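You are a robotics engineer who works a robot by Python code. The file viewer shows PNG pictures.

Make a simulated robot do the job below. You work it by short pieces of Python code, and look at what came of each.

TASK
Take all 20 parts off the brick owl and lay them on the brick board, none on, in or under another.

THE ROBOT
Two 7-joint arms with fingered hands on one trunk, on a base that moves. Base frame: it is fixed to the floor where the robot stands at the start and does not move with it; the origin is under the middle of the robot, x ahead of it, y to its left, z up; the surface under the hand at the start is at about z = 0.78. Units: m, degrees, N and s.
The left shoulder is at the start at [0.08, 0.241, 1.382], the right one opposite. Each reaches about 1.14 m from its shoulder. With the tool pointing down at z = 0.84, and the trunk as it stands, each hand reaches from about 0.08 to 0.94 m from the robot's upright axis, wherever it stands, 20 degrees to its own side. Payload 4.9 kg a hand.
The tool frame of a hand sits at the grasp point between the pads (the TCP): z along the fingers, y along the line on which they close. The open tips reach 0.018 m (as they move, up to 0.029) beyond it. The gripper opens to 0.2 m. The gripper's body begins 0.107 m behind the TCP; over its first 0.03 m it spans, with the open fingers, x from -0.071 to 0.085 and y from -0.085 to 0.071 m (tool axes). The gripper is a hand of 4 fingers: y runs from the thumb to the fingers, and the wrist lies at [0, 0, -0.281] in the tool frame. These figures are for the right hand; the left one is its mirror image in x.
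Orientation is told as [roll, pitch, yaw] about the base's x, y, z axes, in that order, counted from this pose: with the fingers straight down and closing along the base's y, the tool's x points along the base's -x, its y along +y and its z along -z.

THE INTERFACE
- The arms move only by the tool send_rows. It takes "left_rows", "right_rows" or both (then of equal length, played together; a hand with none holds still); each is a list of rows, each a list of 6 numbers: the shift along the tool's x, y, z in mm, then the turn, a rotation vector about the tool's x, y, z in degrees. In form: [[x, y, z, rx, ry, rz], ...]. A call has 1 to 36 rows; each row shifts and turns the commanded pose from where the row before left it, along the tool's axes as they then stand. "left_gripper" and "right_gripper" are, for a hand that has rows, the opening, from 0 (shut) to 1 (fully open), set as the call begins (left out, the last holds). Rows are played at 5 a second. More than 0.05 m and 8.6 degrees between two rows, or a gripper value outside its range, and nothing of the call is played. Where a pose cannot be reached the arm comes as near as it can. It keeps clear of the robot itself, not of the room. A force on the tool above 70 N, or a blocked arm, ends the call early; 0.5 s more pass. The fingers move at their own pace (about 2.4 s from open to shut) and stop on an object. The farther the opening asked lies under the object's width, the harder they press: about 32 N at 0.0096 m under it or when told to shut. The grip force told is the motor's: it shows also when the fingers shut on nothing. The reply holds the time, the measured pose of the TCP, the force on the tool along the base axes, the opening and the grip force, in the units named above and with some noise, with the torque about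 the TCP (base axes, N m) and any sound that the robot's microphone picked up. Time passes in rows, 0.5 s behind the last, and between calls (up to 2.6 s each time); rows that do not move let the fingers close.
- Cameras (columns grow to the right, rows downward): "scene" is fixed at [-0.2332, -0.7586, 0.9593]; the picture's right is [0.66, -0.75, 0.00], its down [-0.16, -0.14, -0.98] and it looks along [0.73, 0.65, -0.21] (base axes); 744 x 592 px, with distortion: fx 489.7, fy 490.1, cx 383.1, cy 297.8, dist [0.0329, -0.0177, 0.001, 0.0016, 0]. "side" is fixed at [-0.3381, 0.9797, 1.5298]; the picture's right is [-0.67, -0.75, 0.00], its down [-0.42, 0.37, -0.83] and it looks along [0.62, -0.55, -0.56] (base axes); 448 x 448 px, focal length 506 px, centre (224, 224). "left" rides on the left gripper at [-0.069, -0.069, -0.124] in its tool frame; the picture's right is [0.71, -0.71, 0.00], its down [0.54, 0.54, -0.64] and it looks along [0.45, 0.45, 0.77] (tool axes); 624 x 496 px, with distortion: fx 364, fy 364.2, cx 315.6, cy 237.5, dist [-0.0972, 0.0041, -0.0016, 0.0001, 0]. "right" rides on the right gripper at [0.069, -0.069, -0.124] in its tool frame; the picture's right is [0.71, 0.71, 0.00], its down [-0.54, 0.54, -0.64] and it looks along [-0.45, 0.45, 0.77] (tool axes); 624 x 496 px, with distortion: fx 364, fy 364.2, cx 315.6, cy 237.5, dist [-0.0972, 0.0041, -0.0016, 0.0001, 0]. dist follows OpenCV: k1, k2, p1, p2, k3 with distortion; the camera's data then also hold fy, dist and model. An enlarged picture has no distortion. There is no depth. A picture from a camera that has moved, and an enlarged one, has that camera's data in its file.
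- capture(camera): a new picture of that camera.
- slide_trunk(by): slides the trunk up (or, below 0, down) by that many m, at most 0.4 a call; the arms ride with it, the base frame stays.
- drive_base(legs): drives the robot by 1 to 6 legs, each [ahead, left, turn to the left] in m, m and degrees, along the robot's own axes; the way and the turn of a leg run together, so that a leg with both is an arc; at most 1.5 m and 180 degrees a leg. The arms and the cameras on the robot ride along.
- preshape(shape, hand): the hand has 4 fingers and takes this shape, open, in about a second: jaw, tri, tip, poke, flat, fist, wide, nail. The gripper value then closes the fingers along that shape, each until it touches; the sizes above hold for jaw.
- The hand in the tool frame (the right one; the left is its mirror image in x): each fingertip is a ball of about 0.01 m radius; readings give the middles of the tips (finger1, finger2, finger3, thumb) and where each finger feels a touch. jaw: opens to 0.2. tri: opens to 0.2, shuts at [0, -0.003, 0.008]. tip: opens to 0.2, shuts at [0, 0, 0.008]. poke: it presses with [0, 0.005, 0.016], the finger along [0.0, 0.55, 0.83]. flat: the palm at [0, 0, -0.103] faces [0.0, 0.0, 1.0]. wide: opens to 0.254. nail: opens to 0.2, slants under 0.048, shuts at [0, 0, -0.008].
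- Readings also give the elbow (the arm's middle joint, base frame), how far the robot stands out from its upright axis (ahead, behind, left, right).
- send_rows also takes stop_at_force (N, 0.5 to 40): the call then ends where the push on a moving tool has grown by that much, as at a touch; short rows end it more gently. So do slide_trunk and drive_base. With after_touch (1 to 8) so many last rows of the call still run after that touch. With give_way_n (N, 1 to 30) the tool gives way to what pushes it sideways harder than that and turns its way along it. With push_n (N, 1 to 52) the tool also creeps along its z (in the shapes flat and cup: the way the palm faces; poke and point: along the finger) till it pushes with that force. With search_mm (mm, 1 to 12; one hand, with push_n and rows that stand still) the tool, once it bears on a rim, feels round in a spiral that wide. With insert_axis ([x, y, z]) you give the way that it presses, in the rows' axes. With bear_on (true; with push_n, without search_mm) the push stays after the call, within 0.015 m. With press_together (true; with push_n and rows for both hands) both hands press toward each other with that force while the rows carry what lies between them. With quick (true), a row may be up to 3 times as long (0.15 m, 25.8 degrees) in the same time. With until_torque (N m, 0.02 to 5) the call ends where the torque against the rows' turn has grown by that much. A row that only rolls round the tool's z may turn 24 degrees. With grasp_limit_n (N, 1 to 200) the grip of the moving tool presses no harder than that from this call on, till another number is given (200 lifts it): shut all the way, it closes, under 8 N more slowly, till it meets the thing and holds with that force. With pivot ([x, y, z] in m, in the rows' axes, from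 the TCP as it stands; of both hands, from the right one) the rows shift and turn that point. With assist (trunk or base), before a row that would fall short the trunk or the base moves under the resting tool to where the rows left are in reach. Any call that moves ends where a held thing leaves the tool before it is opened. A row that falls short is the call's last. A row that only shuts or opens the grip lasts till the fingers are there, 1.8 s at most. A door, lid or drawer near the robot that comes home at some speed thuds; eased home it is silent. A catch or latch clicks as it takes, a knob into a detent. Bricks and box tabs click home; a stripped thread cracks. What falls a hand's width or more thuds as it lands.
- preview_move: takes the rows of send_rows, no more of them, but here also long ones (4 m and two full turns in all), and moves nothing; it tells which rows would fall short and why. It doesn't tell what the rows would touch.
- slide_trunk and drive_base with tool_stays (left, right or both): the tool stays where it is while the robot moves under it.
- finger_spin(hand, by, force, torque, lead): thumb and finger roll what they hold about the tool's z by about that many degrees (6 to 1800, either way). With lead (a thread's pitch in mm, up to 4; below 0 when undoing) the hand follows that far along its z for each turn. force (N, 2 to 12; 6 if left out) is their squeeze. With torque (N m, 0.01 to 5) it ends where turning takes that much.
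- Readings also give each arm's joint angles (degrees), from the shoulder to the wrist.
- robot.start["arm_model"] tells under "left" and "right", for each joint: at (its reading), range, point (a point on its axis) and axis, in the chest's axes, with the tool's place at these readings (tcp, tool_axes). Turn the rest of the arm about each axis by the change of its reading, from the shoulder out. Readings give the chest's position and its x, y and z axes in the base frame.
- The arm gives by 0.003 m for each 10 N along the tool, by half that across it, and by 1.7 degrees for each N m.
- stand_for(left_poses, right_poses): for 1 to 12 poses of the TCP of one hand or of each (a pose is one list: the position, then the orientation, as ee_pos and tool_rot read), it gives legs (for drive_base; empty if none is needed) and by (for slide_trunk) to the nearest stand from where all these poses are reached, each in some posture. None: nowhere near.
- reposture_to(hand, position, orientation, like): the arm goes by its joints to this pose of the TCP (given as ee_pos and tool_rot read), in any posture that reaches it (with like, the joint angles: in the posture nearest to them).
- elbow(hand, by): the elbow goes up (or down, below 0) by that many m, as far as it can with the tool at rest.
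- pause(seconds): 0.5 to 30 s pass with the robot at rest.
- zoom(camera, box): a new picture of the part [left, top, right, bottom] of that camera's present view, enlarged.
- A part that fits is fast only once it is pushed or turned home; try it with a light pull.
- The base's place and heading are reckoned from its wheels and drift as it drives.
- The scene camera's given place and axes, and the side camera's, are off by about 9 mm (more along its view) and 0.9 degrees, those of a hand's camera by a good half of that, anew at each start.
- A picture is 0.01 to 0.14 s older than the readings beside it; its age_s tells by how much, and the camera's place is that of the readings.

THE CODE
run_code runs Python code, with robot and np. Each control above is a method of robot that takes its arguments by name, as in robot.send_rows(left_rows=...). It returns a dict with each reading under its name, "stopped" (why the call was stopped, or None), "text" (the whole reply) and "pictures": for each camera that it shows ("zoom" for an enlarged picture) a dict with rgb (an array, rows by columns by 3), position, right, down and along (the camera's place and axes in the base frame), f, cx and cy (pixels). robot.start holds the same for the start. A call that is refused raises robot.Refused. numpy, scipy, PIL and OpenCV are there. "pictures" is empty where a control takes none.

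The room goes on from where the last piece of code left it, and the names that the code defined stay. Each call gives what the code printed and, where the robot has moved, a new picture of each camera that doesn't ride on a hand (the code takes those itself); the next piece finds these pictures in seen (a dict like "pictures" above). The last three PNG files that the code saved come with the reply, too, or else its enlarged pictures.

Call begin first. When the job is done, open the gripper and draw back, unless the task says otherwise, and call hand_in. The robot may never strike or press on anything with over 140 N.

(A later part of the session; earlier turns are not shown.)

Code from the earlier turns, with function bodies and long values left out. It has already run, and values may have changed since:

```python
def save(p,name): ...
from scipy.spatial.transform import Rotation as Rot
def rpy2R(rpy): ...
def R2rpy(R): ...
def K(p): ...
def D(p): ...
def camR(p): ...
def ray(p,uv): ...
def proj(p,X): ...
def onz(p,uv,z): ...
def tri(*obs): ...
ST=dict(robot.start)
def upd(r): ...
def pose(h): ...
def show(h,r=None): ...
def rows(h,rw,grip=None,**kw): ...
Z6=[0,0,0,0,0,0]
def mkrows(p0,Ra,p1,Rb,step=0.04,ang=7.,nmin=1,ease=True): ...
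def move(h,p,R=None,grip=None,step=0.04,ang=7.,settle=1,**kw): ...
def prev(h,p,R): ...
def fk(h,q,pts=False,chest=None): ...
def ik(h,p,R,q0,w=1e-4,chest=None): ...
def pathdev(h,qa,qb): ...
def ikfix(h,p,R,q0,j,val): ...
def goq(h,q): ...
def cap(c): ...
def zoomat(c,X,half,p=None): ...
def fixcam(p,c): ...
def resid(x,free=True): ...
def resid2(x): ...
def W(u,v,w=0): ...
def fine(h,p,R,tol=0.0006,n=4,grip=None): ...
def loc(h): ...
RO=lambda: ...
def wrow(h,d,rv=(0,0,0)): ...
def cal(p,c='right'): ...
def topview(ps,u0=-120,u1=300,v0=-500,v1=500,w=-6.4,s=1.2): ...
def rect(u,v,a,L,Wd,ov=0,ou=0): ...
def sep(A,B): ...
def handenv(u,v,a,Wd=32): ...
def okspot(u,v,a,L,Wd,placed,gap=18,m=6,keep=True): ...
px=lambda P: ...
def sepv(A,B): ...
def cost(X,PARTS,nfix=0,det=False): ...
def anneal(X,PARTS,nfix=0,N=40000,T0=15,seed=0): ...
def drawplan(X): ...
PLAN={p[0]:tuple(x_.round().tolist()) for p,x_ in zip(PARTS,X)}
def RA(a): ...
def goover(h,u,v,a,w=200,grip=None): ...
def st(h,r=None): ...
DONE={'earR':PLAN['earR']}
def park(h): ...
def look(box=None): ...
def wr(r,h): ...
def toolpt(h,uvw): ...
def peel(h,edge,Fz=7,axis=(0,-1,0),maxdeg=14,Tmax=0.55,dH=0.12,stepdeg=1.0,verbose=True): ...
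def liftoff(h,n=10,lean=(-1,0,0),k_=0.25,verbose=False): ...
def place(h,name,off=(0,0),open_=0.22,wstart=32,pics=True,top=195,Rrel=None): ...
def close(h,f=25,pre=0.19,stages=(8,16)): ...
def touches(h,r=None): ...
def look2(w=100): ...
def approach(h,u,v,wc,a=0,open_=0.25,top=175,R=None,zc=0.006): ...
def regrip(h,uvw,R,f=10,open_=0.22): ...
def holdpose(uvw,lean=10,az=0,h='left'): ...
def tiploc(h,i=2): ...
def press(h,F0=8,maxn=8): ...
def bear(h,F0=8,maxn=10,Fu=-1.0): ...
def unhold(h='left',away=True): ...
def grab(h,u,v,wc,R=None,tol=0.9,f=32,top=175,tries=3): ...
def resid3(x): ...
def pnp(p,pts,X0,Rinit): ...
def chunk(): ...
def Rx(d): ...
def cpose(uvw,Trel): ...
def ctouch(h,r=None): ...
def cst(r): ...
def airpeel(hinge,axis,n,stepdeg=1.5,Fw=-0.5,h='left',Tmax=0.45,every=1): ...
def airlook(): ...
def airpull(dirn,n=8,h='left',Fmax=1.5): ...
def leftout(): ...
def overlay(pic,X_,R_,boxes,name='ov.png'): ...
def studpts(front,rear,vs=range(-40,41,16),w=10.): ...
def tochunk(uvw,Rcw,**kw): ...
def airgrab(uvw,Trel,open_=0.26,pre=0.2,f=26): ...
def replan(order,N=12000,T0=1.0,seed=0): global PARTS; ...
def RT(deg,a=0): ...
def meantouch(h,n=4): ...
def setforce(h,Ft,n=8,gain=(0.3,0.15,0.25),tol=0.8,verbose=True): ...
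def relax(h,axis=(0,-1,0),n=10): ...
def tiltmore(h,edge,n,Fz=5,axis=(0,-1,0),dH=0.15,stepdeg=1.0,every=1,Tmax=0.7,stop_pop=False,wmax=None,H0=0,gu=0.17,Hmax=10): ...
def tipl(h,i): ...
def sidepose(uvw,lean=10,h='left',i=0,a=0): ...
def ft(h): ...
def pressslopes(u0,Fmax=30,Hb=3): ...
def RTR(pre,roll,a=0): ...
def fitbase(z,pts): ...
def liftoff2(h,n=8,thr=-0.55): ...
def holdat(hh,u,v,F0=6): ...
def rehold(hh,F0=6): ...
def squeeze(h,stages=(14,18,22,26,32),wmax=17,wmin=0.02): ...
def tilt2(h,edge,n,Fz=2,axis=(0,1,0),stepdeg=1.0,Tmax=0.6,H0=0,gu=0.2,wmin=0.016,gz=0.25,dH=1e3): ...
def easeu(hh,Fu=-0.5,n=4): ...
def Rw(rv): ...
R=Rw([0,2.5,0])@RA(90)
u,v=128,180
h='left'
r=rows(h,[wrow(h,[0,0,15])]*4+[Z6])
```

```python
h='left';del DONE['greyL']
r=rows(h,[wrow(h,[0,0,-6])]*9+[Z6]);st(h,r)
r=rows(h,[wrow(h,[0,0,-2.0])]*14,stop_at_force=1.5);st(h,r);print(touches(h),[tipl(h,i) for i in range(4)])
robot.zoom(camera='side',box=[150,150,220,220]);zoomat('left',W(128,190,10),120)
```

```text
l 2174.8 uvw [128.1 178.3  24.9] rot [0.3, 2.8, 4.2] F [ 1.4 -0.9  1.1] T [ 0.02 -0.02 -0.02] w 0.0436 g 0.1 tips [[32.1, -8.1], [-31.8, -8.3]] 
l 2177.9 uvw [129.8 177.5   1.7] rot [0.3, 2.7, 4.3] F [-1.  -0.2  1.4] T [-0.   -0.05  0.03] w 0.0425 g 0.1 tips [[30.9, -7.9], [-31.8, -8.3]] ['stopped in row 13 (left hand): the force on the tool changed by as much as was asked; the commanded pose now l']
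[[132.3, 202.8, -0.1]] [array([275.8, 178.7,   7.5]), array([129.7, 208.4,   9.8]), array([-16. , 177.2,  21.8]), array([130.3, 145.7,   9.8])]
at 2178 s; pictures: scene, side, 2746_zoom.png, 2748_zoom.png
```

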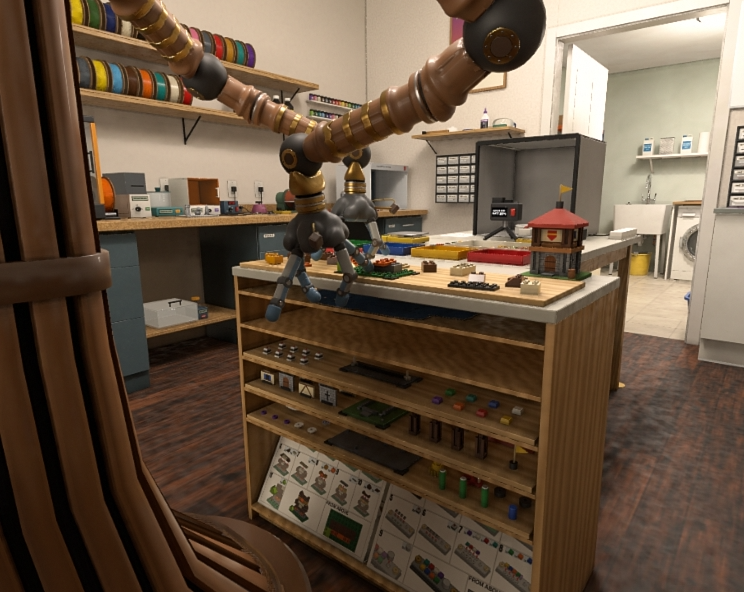

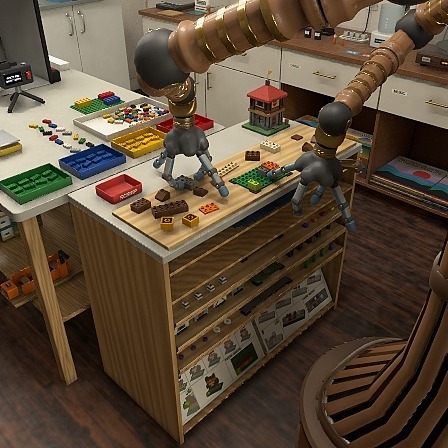

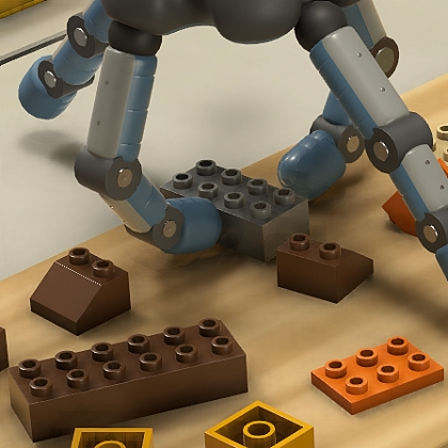

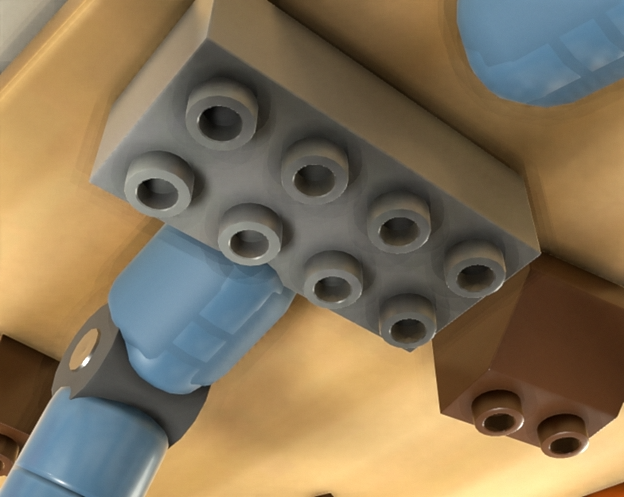

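```python
hh='right'
r=rows(hh,[wrow(hh,[0,0,2])]*3+[wrow(hh,[-2,0,6])]*3+[wrow(hh,[-8,-10,25])]*4+[Z6]);st(hh,r);print(tipl(hh,2))
r=move(hh,W(-170,-200,160),None,settle=1);st(hh,r)
r=upd(robot.preshape(shape='nail',hand='right'));print(ft(hh))
for g in (0.2,0.22,0.235,0.252,0.27,0.29,0.31,0.33,0.36,0.4):
    r=rows(hh,[Z6]*2,grip=g);print(g,r['time_s'],r[hh+'_grip_width'],ft(hh))
```

```text
r 2180.5 uvw [-208.9  -47.7   95.4] rot [-0.1, -11.0, 4.2] F [-0.5  0.7 -0.1] T [ 0.01 -0.    0.01] w 0.0486 g 0.1 tips [[33.9, 7.8], [-34.6, 8.0]] 
[-68.  -46.6 135.3]
r 2182.6 uvw [-169.1 -202.5  158.3] rot [-0.2, -11.0, 4.2] F [0.4 0.5 0.3] T [ 0.04 -0.03  0.  ] w 0.0486 g 0.1 tips [[33.9, 7.8], [-34.6, 8.0]] 
[[145.6, -0.3, -13.0], [0.3, 107.7, 9.6], [-146.0, 0.1, -12.3], [-0.1, -108.5, 8.8]]
0.2 2187.3 0.0392 [[146.0, -0.2, -14.1], [0.2, 28.9, -7.6], [-140.7, 0.6, -8.9], [-0.1, -30.6, -7.8]]
0.22 2188.1 0.0432 [[146.0, -0.2, -14.1], [-0.1, 32.0, -8.2], [-145.3, -0.8, -12.8], [-0.3, -31.8, -9.0]]
0.235 2188.9 0.0479 [[146.0, -0.2, -14.1], [0.4, 33.1, -8.3], [-145.3, -0.8, -12.8], [-0.2, -32.8, -8.2]]
0.252 2189.6 0.0497 [[146.0, -0.2, -14.1], [-0.2, 35.3, -5.4], [-145.3, -0.8, -12.8], [-0.6, -34.6, -5.4]]
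0.27 2190.4 0.0525 [[146.0, -0.2, -14.1], [-0.6, 37.5, -3.1], [-145.3, -0.8, -12.8], [-0.1, -34.7, -4.9]]
0.29 2191.2 0.0551 [[146.0, -0.2, -14.1], [1.0, 38.1, -2.4], [-145.3, -0.8, -12.8], [0.1, -37.3, -1.6]]
0.31 2192.4 0.0606 [[146.0, -0.2, -14.1], [-0.1, 40.7, 0.4], [-145.3, -0.8, -12.8], [0.5, -41.5, 1.8]]
0.33 2193.2 0.066 [[146.0, -0.2, -14.1], [-0.1, 42.7, 3.9], [-145.3, -0.8, -12.8], [-0.3, -42.9, 3.7]]
0.36 2194.0 0.0721 [[146.0, -0.2, -14.1], [-0.2, 45.4, 8.0], [-145.3, -0.8, -12.8], [-0.2, -44.8, 8.1]]
0.4 2194.8 0.079 [[146.0, -0.2, -14.1], [0.8, 50.5, 8.4], [-145.3, -0.8, -12.8], [0.1, -49.6, 8.5]]
at 2195 s; pictures: scene, side
```

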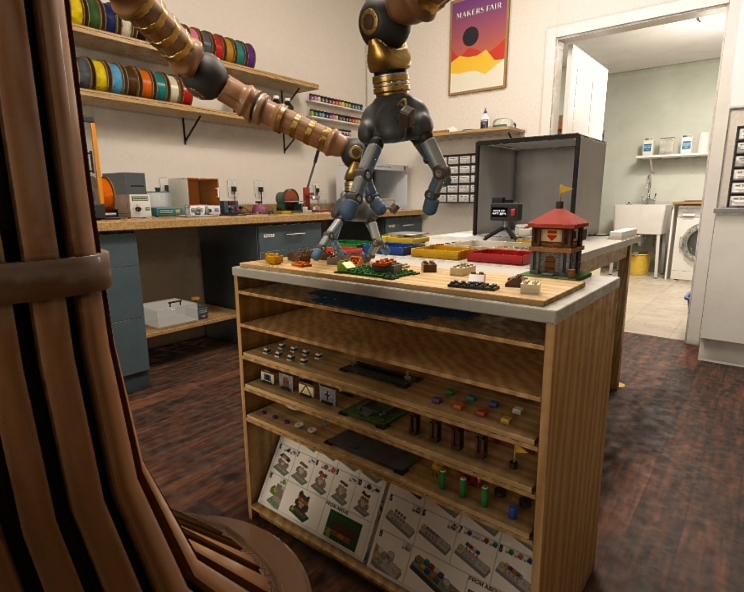

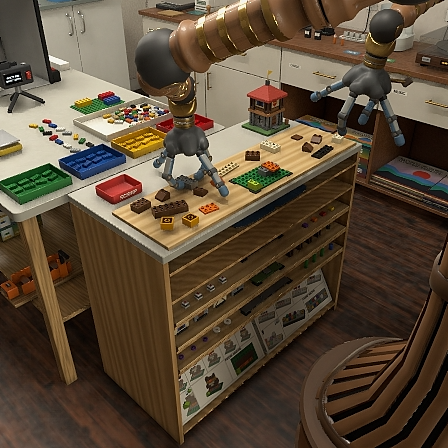

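```python
h='left'
r=rows(h,[wrow(h,[0,-2,0.5]),Z6,Z6],grip=0.24);st(h,r)
for g in (0.26,0.28,0.30):
    r=rows(h,[wrow(h,[0,-2,2.7]),Z6,Z6,Z6],grip=g);F,T=st(h,r);print('   ',touches(h),tipl(h,1),tipl(h,3))
    if F[2]>9: break
robot.zoom(camera='side',box=[150,150,220,220]);zoomat('left',W(128,190,10),140)
```

```text
l 2195.7 uvw [129.8 175.    1.9] rot [0.3, 2.8, 4.2] F [ 0.  -0.5  0.6] T [-0.   -0.04  0.  ] w 0.0482 g 0.1 tips [[34.3, -7.4], [-34.4, -7.7]] 
l 2197.0 uvw [130.5 173.5   6.4] rot [0.3, 2.8, 4.2] F [ 0.4 -0.3  1. ] T [-0.03 -0.04 -0.02] w 0.0523 g 0.0 tips [[36.1, -4.9], [-34.7, -5.8]] 
    [[133.2, 203.0, 2.9]] [131.  209.6  11.5] [131.2 138.8  12. ]
l 2198.2 uvw [128.8 172.9   7. ] rot [0.3, 2.8, 4.2] F [ 0.4 -0.1  0.4] T [ 0.02 -0.    0.  ] w 0.0562 g 0.0 tips [[39.4, -2.0], [-37.5, -2.8]] 
    [[131.6, 202.4, 3.5]] [128.7 212.3   9.2] [129.4 135.4   9.6]
l 2199.1 uvw [130.7 171.1  10.7] rot [0.3, 2.8, 4.2] F [-0.  -0.2  0.1] T [ 0.01  0.01 -0.01] w 0.0578 g 0.0 tips [[39.9, -0.6], [-39.4, 0.2]] 
    [[133.4, 200.6, 7.2]] [130.4 211.   11.5] [130.9 131.7  10.3]
at 2199 s; pictures: scene, side, 2768_zoom.png, 2770_zoom.png
```

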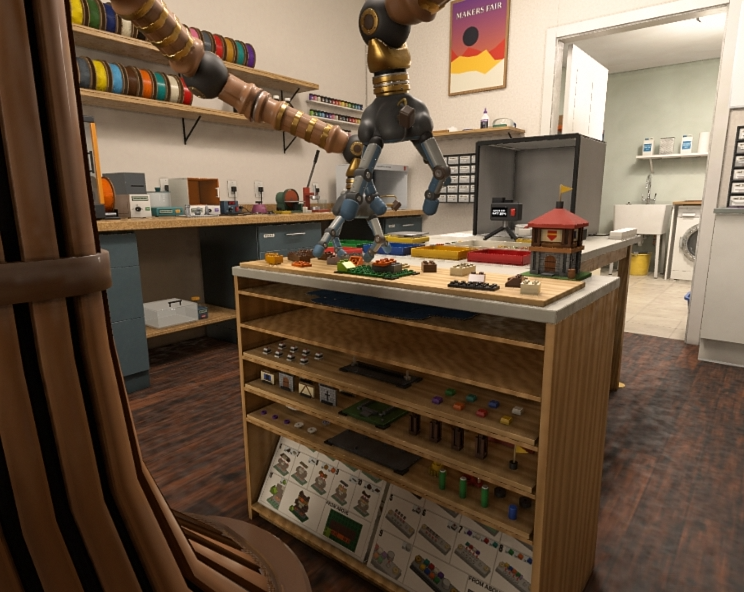

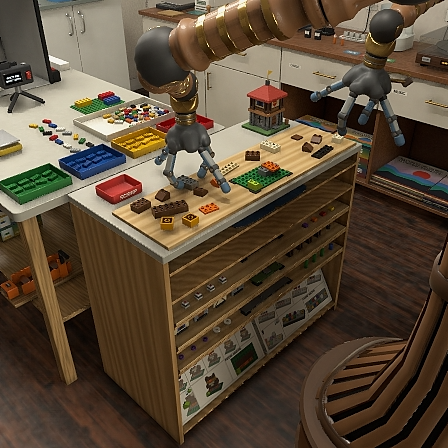

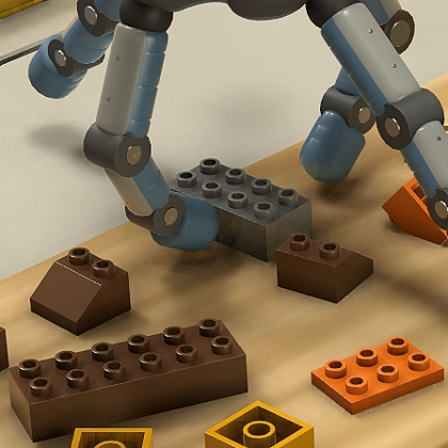

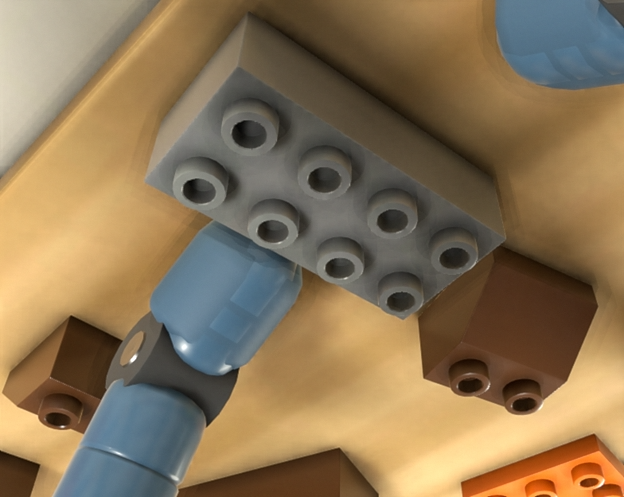

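```python
h='left'
for g in (0.32,0.34,0.36):
    r=rows(h,[wrow(h,[0,-1.5,2.3]),Z6,Z6,Z6],grip=g);F,T=st(h,r);print('   ',touches(h),tipl(h,1),tipl(h,3))
    if F[2]>9: break
zoomat('left',W(128,190,10),140)
r=rows(h,[wrow(h,[0,2.0,0])]*3+[Z6]*2,grip=0.38);st(h,r);print('   ',touches(h),tipl(h,1),tipl(h,3))
robot.zoom(camera='side',box=[150,150,220,220]);zoomat('left',W(128,190,10),140)
```

```text
l 2200.0 uvw [129.3 168.2  11.6] rot [0.3, 2.8, 4.2] F [-0.2 -0.  -0.3] T [0.01 0.04 0.  ] w 0.0616 g 0.0 tips [[42.5, 3.2], [-42.6, 2.8]] 
    [[132.0, 197.8, 8.1]] [129.2 210.8   8.6] [129.3 125.7   8.6]
l 2200.9 uvw [130.  167.3  15.8] rot [0.3, 2.8, 4.2] F [-0.5  0.1  0.3] T [ 0.    0.   -0.01] w 0.0682 g 0.1 tips [[44.6, 6.3], [-44.4, 5.1]] 
    [[132.8, 196.8, 12.3]] [129.2 211.9   9.8] [130.2 122.9  10.5]
l 2201.8 uvw [129.5 164.9  17.5] rot [0.3, 2.8, 4.2] F [ 0.2 -0.1 -0. ] T [ 0.02 -0.02 -0.01] w 0.0721 g 0.0 tips [[45.7, 9.5], [-46.6, 8.4]] 
    [[132.2, 194.5, 14.0]] [129.2 210.7   8.2] [129.2 118.4   8.9]
l 2202.9 uvw [128.6 172.3  18.6] rot [0.3, 2.8, 4.2] F [0.4 0.5 0.1] T [0.03 0.01 0.  ] w 0.0743 g 0.0 tips [[47.4, 8.7], [-47.4, 8.8]] 
    [[131.3, 201.8, 15.1]] [127.4 219.7  10.2] [128.3 124.9   9.6]
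at 2203 s; pictures: scene, side, 2776_zoom.png, 2778_zoom.png, 2780_zoom.png
```

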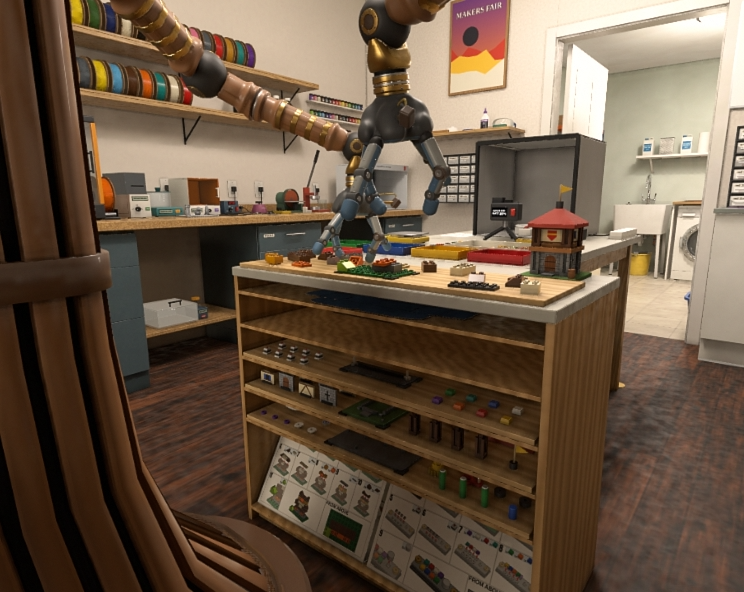

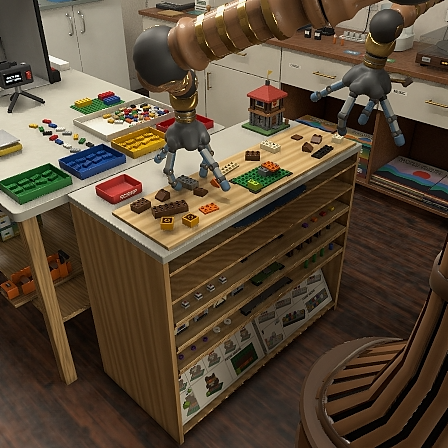

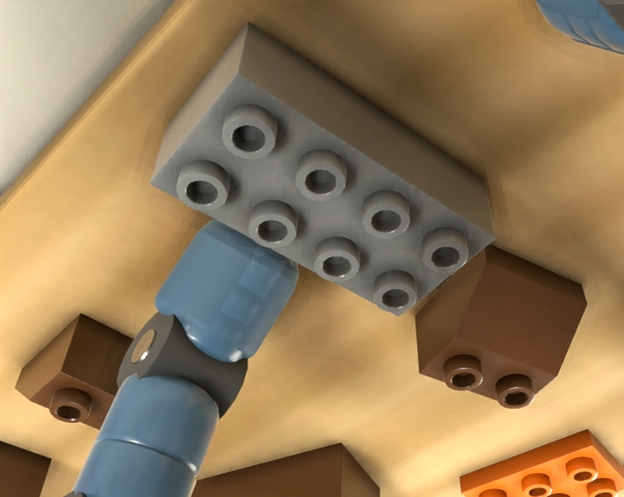

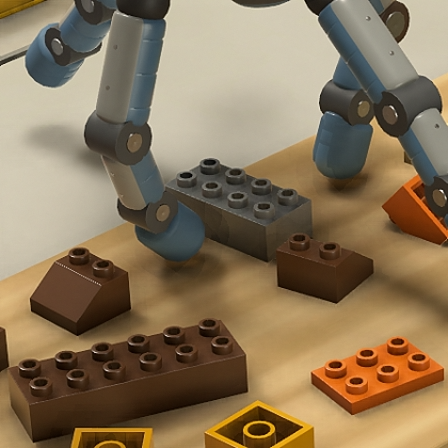

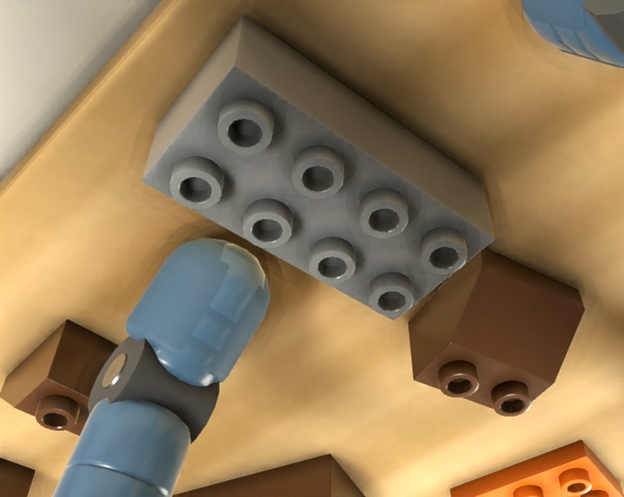

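```python
h='left'
r=rows(h,[wrow(h,[0,0.5,4])]*4+[Z6]);st(h,r);print(touches(h))
robot.zoom(camera='side',box=[150,150,220,220])
r=rows(h,[wrow(h,[0,0,15])]*4+[Z6]);st(h,r);print(touches(h))
robot.zoom(camera='side',box=[150,150,220,220]);zoomat('left',W(128,180,5),160)
```

```text
l 2204.1 uvw [130.6 173.1  33.7] rot [0.5, 2.7, 4.1] F [-0.1 -0.2 -0.3] T [ 0.03 -0.02  0.03] w 0.0743 g 0.1 tips [[47.4, 8.7], [-47.4, 8.8]] 
[[133.4, 202.6, 30.3]]
l 2205.3 uvw [130.4 173.1  93.2] rot [0.2, 2.5, 4.2] F [ 0.7  0.2 -0.5] T [-0.03  0.   -0.01] w 0.0743 g 0.0 tips [[47.4, 8.7], [-47.4, 8.8]] 
[[133.2, 202.6, 89.7]]
at 2205 s; pictures: scene, side, 2783_zoom.png, 2785_zoom.png, 2787_zoom.png
```

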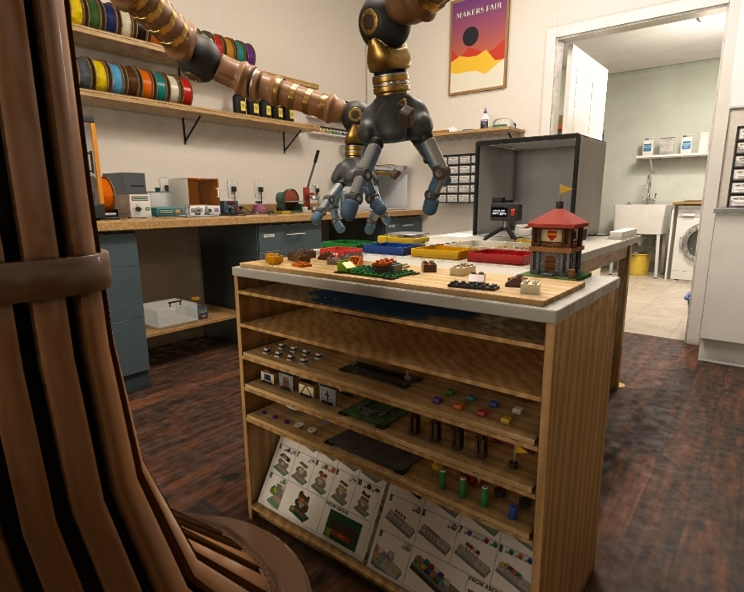

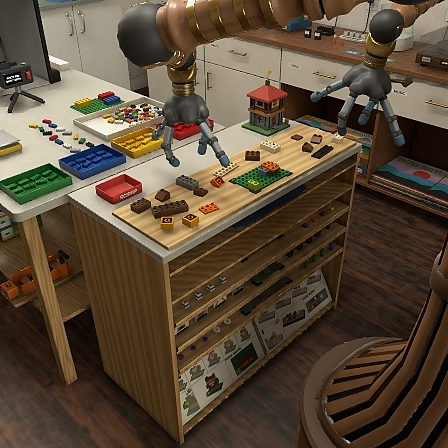

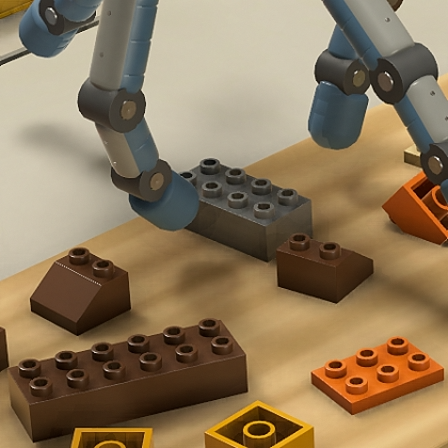

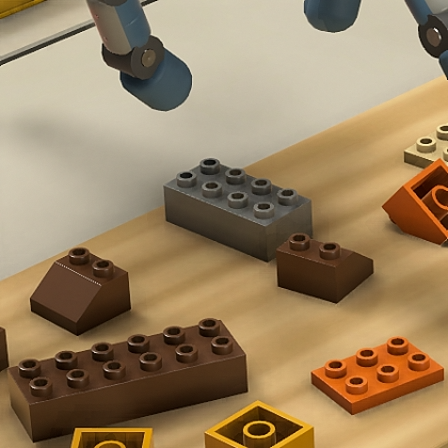

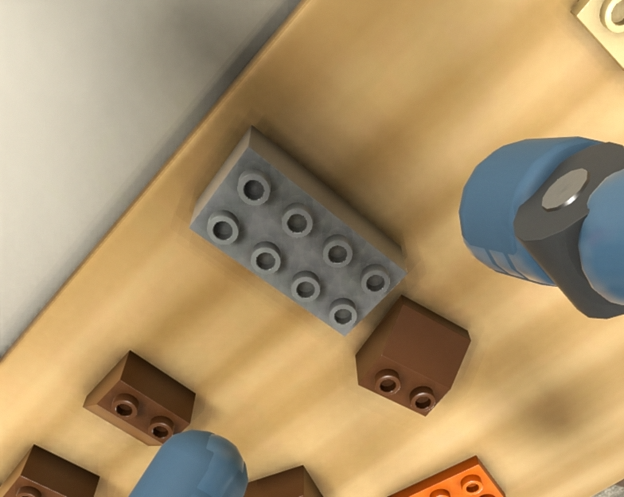

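```python
DONE['greyL']=PLAN['greyL']
h='left'
r=move(h,W(60,330,220),RA(45),settle=0,step=0.03,ang=6);st(h,r)
r=upd(robot.preshape(shape='tip',hand='left'));r=upd(robot.preshape(shape='tip',hand='right'))
rows('left',[Z6]*2,grip=0.24);print(ft('left'),touches('left'))
h='right'
rows(h,[Z6]*2,grip=0.6)
print(prev(h,W(15,0,170),RA(45)).split('\n')[0])
```

```text
l 2208.4 uvw [ 60.4 330.1 221.3] rot [-0.3, 0.2, -41.3] F [-0.6 -0.1  0.4] T [ 0.01 -0.03  0.03] w 0.0743 g 0.0 tips [[47.4, 8.7], [-47.4, 8.8]] 
[[-136.3, 0.4, -4.8], [0.2, 23.8, 4.2], [139.6, 0.1, -7.0], [-0.3, -29.5, 4.6]] [[83.4, 348.6, 217.5]]
every row is in reach
at 2217 s; pictures: scene, side
```

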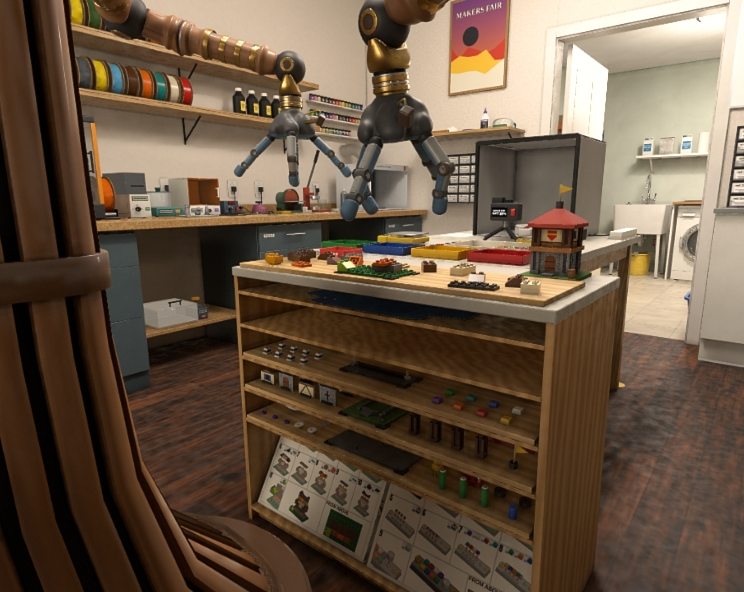

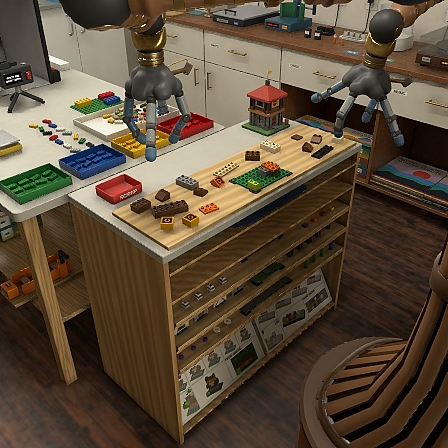

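```python
h='left'
r=rows(h,[Z6]*5);print(ft(h),r['left_touch'],r['left_grip_width'],r['left_grasp_force'])
robot.zoom(camera='left',box=[60,90,560,490])
r=rows(h,[Z6]*5,grip=0.5);print(ft(h),r['left_touch'],r['left_grip_width'],r['left_grasp_force'])
r=rows(h,[Z6]*5,grip=0.24);print(ft(h),r['left_touch'],r['left_grip_width'],r['left_grasp_force'])
h='right'
r=move(h,W(15,0,170),RA(45),step=0.03,ang=6,settle=3);fine(h,W(15,0,170),RA(45));st(h)
z=zoomat('right',W(3,0,3),150)
```

```text
Traceback (most recent call last):
  File "code214", line 2, in <module>
    r=rows(h,[Z6]*5);print(ft(h),r['left_touch'],r['left_grip_width'],r['left_grasp_force'])
                                 ~^^^^^^^^^^^^^^
KeyError: 'left_touch'
at 2218 s; pictures: scene, side
```

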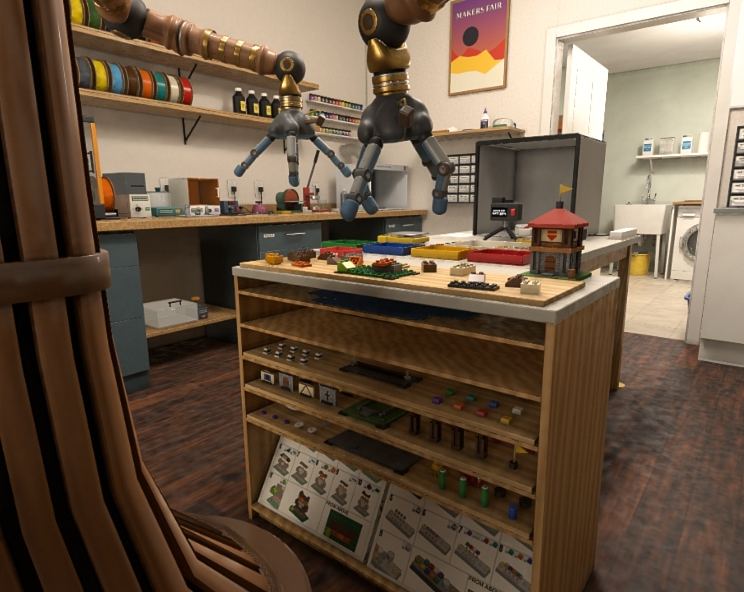

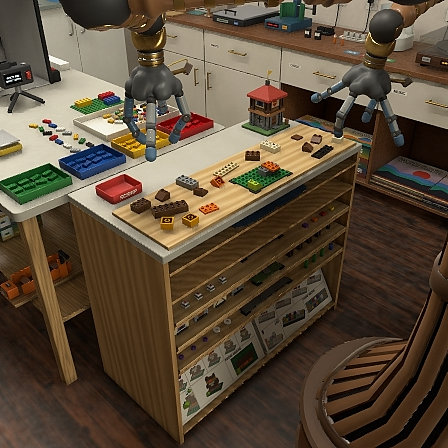

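```python
_upd0=upd
def upd(r):
    for hh in ('left','right'):
        if hh+'_touch' not in r and hh+'_fingertips' in r: ST.pop(hh+'_touch',None)
    return _upd0(r)
print(ft('left'))
h='right'
r=move(h,W(15,0,170),RA(45),step=0.03,ang=6,settle=3);fine(h,W(15,0,170),RA(45));st(h)
z=zoomat('right',W(3,0,3),150)
for q in [(-44.5,-81,0),(-44.5,79,0),(51.5,79,0),(51.5,-81,0),(-28.5,-49,25.6),(-28.5,-17,25.6),(19.5,-17,25.6),(19.5,-49,25.6),(-44.5,79,19.2),(-12.5,79,19.2)]:
    print(q,proj(cal(z),W(*q))[0].round(0))
```

```text
[[-145.3, 0.6, -13.5], [-0.4, 33.2, 7.9], [145.3, 0.0, -13.0], [0.1, -34.3, 7.6]]
r 2225.1 uvw [ 14.3   0.6 170. ] rot [-0.3, 0.3, -41.2] F [-0.2 -0.2 -0.1] T [-0.01  0.02 -0.04] w 0.1192 g 0.1 tips [[68.8, 7.8], [-70.3, 8.2]] 
(-44.5, -81, 0) [67. 52.]
(-44.5, 79, 0) [525.  55.]
(51.5, 79, 0) [483. 313.]
(51.5, -81, 0) [115. 310.]
(-28.5, -49, 25.6) [151. 119.]
(-28.5, -17, 25.6) [247. 120.]
(19.5, -17, 25.6) [254. 261.]
(19.5, -49, 25.6) [169. 260.]
(-44.5, 79, 19.2) [538.  64.]
(-12.5, 79, 19.2) [520. 168.]
at 2225 s; pictures: scene, side, 2804_zoom.png
```

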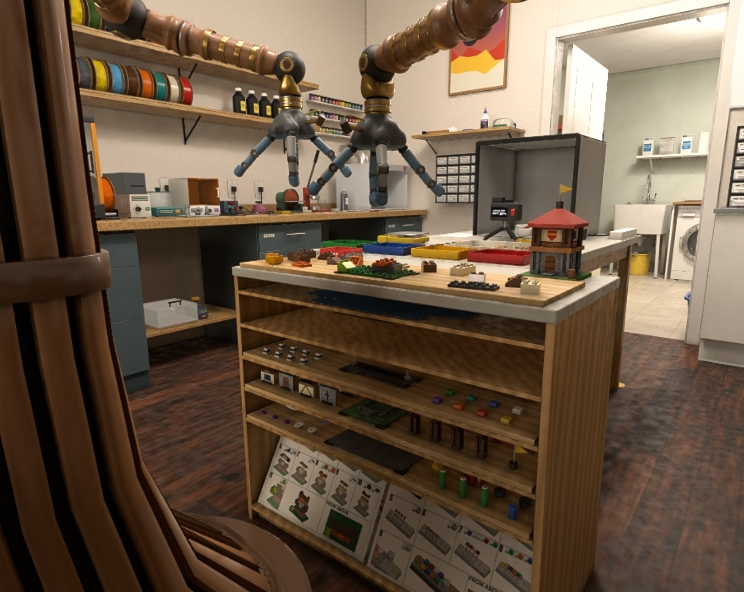

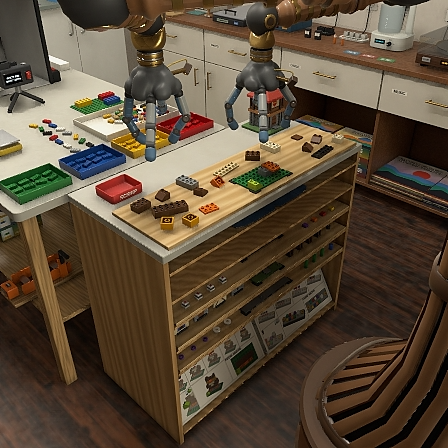

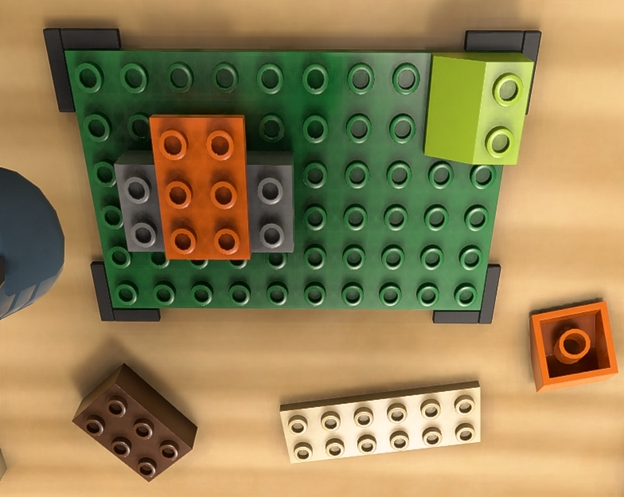

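```python
h='right';hh='left'
r=move(h,W(20,-120,200),RA(0),step=0.03,ang=6,settle=0,grip=0.34)
p,R=holdpose((-90,120,170),h=hh);print(prev(hh,p,R).split('\n')[0],np.round(Rot.from_matrix(pose(hh)[1].T@R).as_rotvec(degrees=True)))
p2,R2=holdpose((-41,7,60),h=hh)
print(ST['left_joint angles'],ST.get("left joints allow a turn about the tool's z of"))
```

```text
every row is in reach [-12.   5. 134.]
[59.2, 87.7, -106.6, 106.7, 82.9, -74.7, 97.4] [270.0, -90.0]
at 2228 s; pictures: scene, side
```

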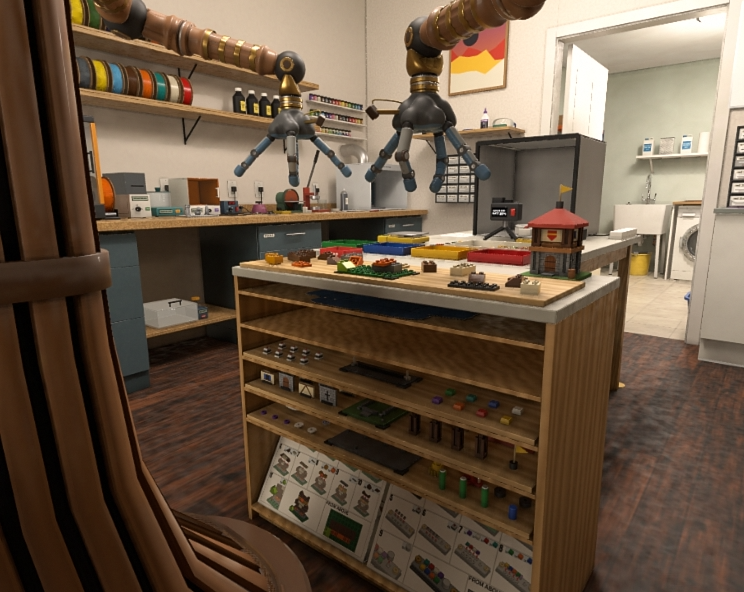

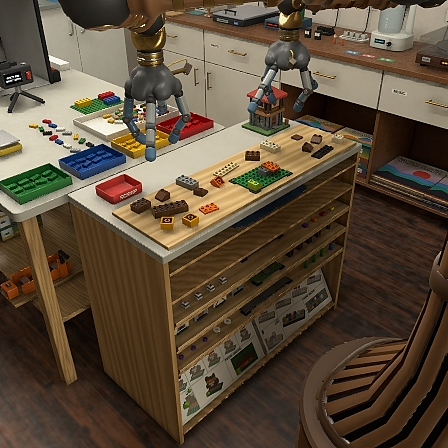

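```python
hh='left'
p,R=holdpose((-90,140,170),h=hh);r=move(hh,p,R,step=0.03,ang=6,settle=1);st(hh,r)
p,R=holdpose((-55,7,90),h=hh);r=move(hh,p,R,step=0.025,settle=2);st(hh,r);print(tipl(hh,2))
print(holdat(hh,-35,7,6))
robot.zoom(camera='scene',box=[335,230,415,294]);robot.zoom(camera='side',box=[222,145,292,215])
```

```text
l 2233.2 uvw [-231.4  140.2  131. ] rot [0.1, 10.1, -176.1] F [0.  0.4 0. ] T [-0.01  0.02  0.  ] w 0.0485 g 0.1 tips [[33.2, 7.9], [-34.3, 7.6]] 
l 2236.3 uvw [-198.4    8.2   49.3] rot [-0.3, 10.0, -176.6] F [-0.1 -0.2 -0.1] T [0.   0.02 0.04] w 0.0485 g 0.0 tips [[33.2, 7.9], [-34.3, 7.6]] 
[-57.5   7.1  87.3]
[-36.    7.8  25.5]
l 2243.8 uvw [-177.8    6.7  -35.4] rot [0.4, 12.4, -176.0] F [-11.8   0.9  14.2] T [-0.04 -2.42  0.  ] w 0.0485 g 0.0 tips [[33.2, 7.9], [-34.3, 7.6]] 
   tip [-36.    7.   13.7]
no touch
l 2244.2 uvw [-177.7    6.7  -35.4] rot [0.4, 12.5, -176.0] F [-7.3  0.   8.1] T [ 0.03 -0.57  0.06] w 0.0485 g 0.0 tips [[33.2, 7.9], [-34.3, 7.6]] 
   tip [-36.2   7.   12.8] None
True
at 2244 s; pictures: scene, side, 2815_zoom.png, 2816_zoom.png
```

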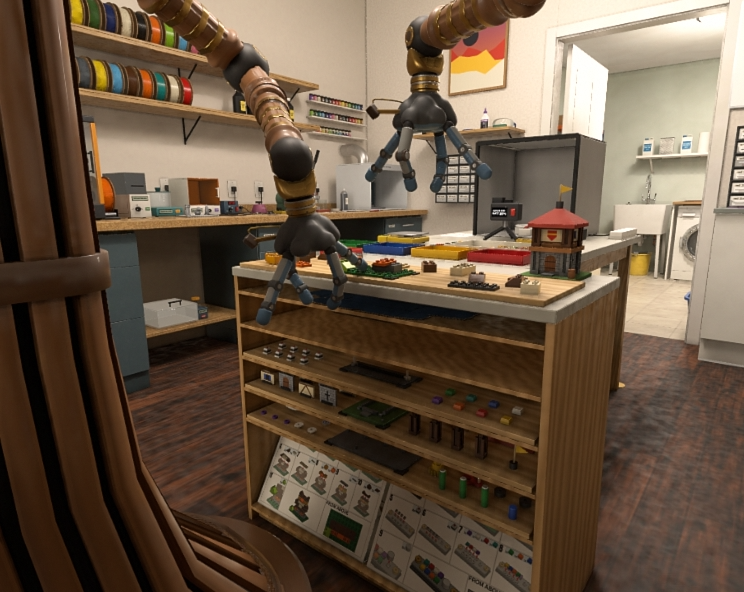

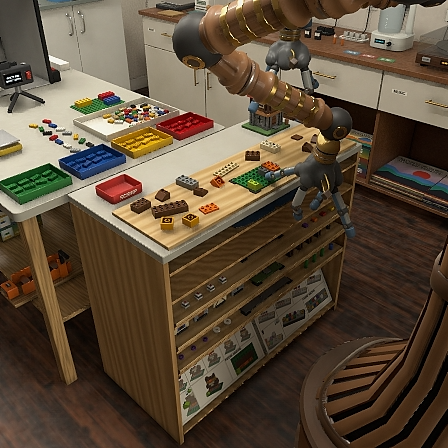

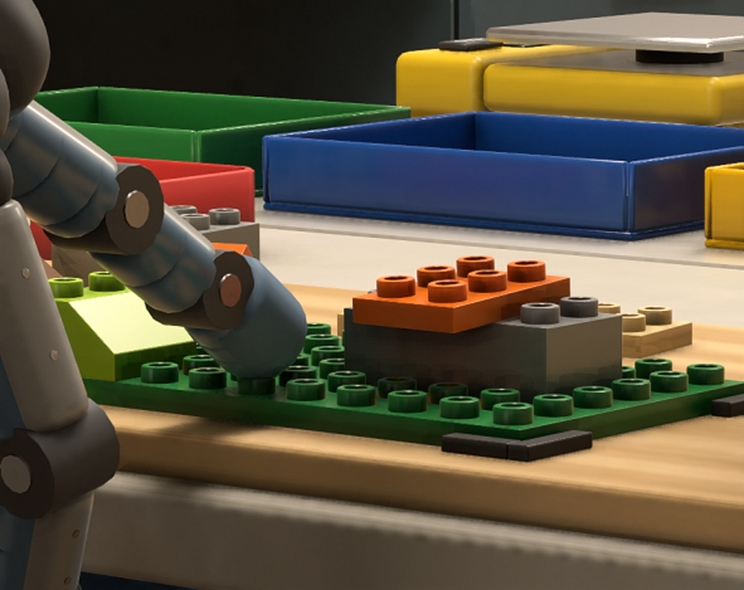

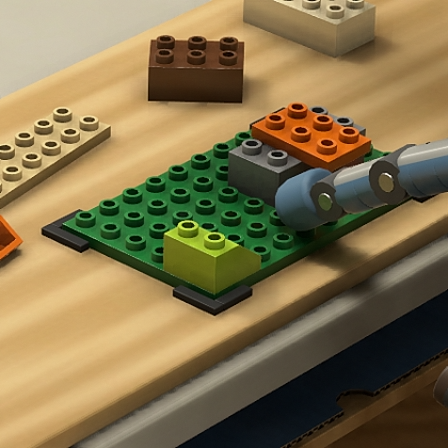

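```python
hh='left';h='right'
easeu(hh,Fu=0.5)
rehold(hh,6)
Rg=Rw([3,0,0])@RA(0)
ok=approach(h,-5.5,-30,22.3,R=Rg,open_=0.34,zc=0.008);print(ok)
r=rows(h,[Z6]*3,grip=0.29);st(h,r);print([tipl(h,i) for i in range(4)],touches(h,r))
r=rows(hh,[Z6]*3);st(hh,r)
robot.zoom(camera='scene',box=[335,230,415,294]);robot.zoom(camera='side',box=[222,145,292,215]);zoomat('right',W(-5,-33,22),130)
```

```text
l 2244.9 uvw [-177.7    6.7  -35.4] rot [0.4, 12.5, -176.0] F [-7.3  0.1  8.3] T [ 0.07 -0.58  0.02] w 0.0485 g 0.1 tips [[33.2, 7.9], [-34.3, 7.6]] 
l 2245.8 uvw [-178.2    6.3  -35.5] rot [0.4, 12.5, -176.0] F [-7.5 -0.1  8.5] T [ 0.08 -0.61  0.01] w 0.0485 g 0.1 tips [[33.2, 7.9], [-34.3, 7.6]] 
l 2246.7 uvw [-178.2    6.3  -35.5] rot [0.4, 12.5, -176.0] F [-7.2  0.1  8.6] T [ 0.03 -0.57  0.05] w 0.0485 g 0.1 tips [[33.2, 7.9], [-34.3, 7.6]] 
l 2247.6 uvw [-180.4    6.8  -33.8] rot [0.4, 12.5, -176.0] F [-7.4  0.1  8. ] T [ 0.03 -0.57  0.01] w 0.0485 g 0.2 tips [[33.2, 7.9], [-34.3, 7.6]] 
l 2248.5 uvw [-180.8    6.4  -33.8] rot [0.4, 12.5, -176.0] F [-7.5 -0.1  8.3] T [ 0.04 -0.57  0.  ] w 0.0485 g 0.0 tips [[33.2, 7.9], [-34.3, 7.6]] 
   tip [-39.3   7.5  14.9] None
l 2249.0 uvw [-180.9    6.4  -33.8] rot [0.4, 12.5, -176.0] F [-7.5  0.3  8.8] T [ 0.05 -0.56  0.01] w 0.0485 g 0.1 tips [[33.2, 7.9], [-34.3, 7.6]] 
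   tip [-39.4   7.5  14.9] None
r 2260.2 uvw [ -5.8 -30.1  29.5] rot [-0.1, 3.0, -86.3] F [-0.1 -0.2  0.1] T [0.   0.02 0.01] w 0.0684 g 0.0 tips [[42.9, 7.8], [-44.8, 8.0]] 
True
r 2261.5 uvw [ -5.8 -30.1  29.6] rot [-0.1, 3.0, -86.3] F [ 0.1  0.1 -0. ] T [ 0.03 -0.01  0.03] w 0.0593 g 0.0 tips [[38.8, 8.3], [-39.0, 7.7]] 
[array([ -4.9, 112.7,  48.5]), array([ 33. , -29.7,  21.2]), array([  -6.2, -166.5,   26.7]), array([-44.8, -30. ,  22. ])] None
l 2262.5 uvw [-180.6    6.4  -34.6] rot [0.4, 12.5, -176.0] F [-8.  -0.3  8.6] T [ 0.05 -0.57  0.02] w 0.0485 g 0.0 tips [[33.2, 7.9], [-34.3, 7.6]]
at 2263 s; pictures: scene, side, 2835_zoom.png, 2836_zoom.png, 2838_zoom.png
```

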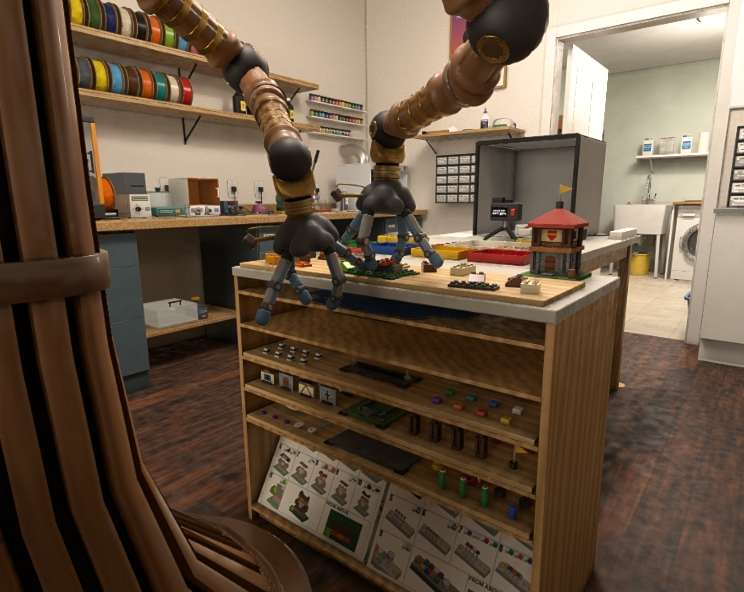

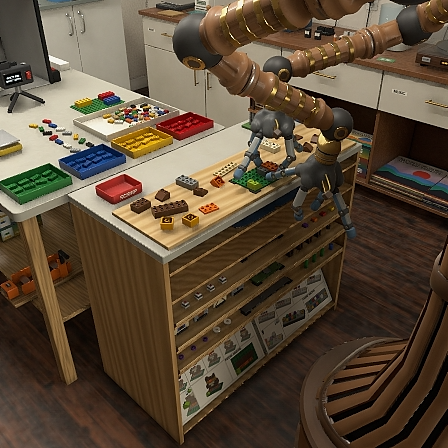

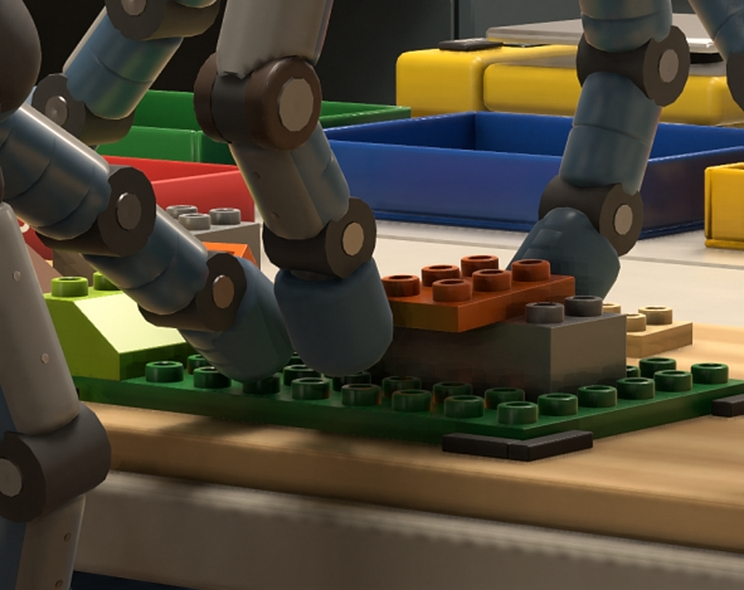

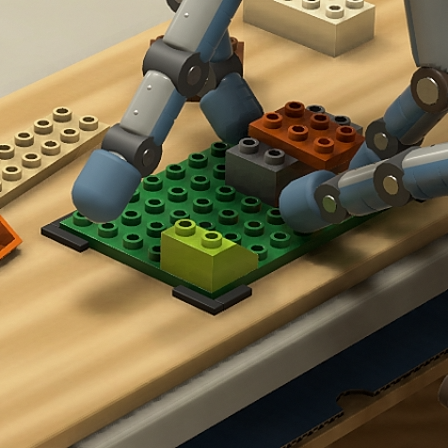

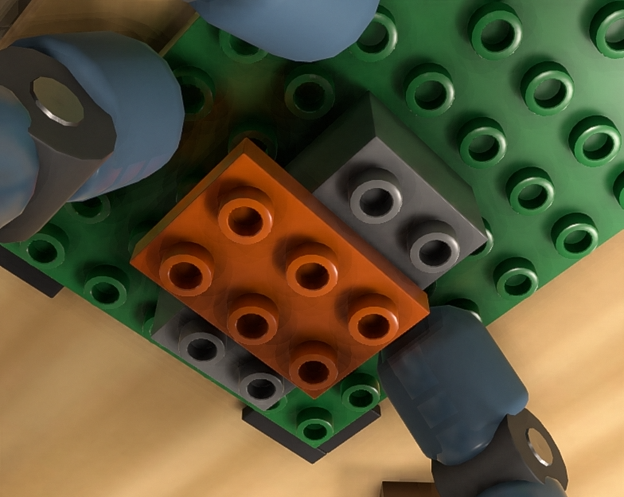

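```python
hh='left'
r=rows(hh,[Z6]*3);print(r['text'])
print([(j['range']) for j in robot.start['arm_model']['left']['joints']] if 'joints' in robot.start['arm_model']['left'] else robot.start['arm_model']['left'])
robot.zoom(camera='scene',box=[220,130,440,330]);robot.zoom(camera='side',box=[260,90,400,250]);robot.zoom(camera='scene',box=[290,230,390,310])
```

```text
time_s: 2263.6
left_ee_pos: [0.4201, -0.0067, 0.7624]
left_tool_rot: [0.4, 12.5, -176.0]
left_contact_force: [-11.8, -1.2, 12.1]
left_mean force: [-7.72, -0.57, 8.62]
left_wrist_torque: [0.1, -2.43, -0.01]
left_grip_width: 0.0485
left_grasp_force: 0.1
left_shape: tip
left_fingertips: [[-0.1453, 0.0006, -0.0135], [-0.0004, 0.0332, 0.0079], [0.1486, -0.0005, -0.0169], [0.0001, -0.0343, 0.0076]]
left_joint angles: [13.9, 70.5, -135.5, 111.8, 37.8, -66.6, 36.8]
left_elbow: [0.4856, 0.3111, 1.2667]
right_ee_pos: [0.5969, -0.0315, 0.8266]
right_tool_rot: [-0.1, 3.0, -86.3]
right_contact_force: [0.2, -0.1, 0.0]
right_mean force: [0.11, -0.09, -0.12]
right_wrist_torque: [0.01, 0.02, 0.0]
right_grip_width: 0.0593
right_grasp_force: 0.1
right_shape: tip
right_fingertips: [[0.1374, 0.0007, -0.005], [0.0, 0.0388, 0.0083], [-0.1432, 0.0002, -0.0106], [-0.0004, -0.039, 0.0077]]
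right_joint angles: [32.6, 58.4, -104.4, 94.6, 58.0, -77.5, 65.1]
right_elbow: [0.4179, -0.4086, 1.2017]
left joints allow a turn about the tool's z of: [220.0, -200.0]
trunk travel left (down, up): [-0.462, 0.378]
robot x, y, heading: [-0.0042, -0.0027, -0.1]
stands out: [0.687, 0.3, 0.39, 0.486]
chest position: [0.0059, -0.0008, 1.4445]
chest axes: [[1.0, 0.0, -0.0033], [0.0, 1.0, 0.0004], [0.0033, -0.0004, 1.0]]
{'at': [-12.19, 77.01, 82.67, 119.86, -81.92, -102.76, -15.91], 'range': [[-107.0, 107.0], [-66.0, 124.0], [-147.0, 147.0], [2.0, 147.0], [-164.0, 164.0], [-115.0, 115.0], [-172.0, 172.0]], 'point': [[0.0721, 0.2398, 0.111], [0.0727, 0.2399, 0.0007], [0.2006, 0.2123, -0.0288], [0.509, 0.1878, -0.0924], [0.5125, 0.3242, -0.0688], [0.4369, 0.5874, -0.0073], [0.4376, 0.5874, -0.0773]], 'axis': [[-0.0053, -0.0008, 1.0], [-0.2111, -0.9775, -0.0019], [-0.9536, 0.2056, 0.2199], [0.1859, -0.1726, 0.9673], [0.2694, -0.9378, -0.2191], [0.9617, 0.274, 0.0094], [-0.0096, -0.0007, 1.0]], 'slides': [False, False, False, False, False, False, False], 'tcp': [0.4396, 0.5876, -0.288], 'tool_axes': [[-1.0, 0.0002, -0.0096], [0.0001, 1.0, 0.0007], [0.0096, 0.0007, -1.0]]}
at 2264 s; pictures: scene, side, 2841_zoom.png, 2842_zoom.png, 2843_zoom.png
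```

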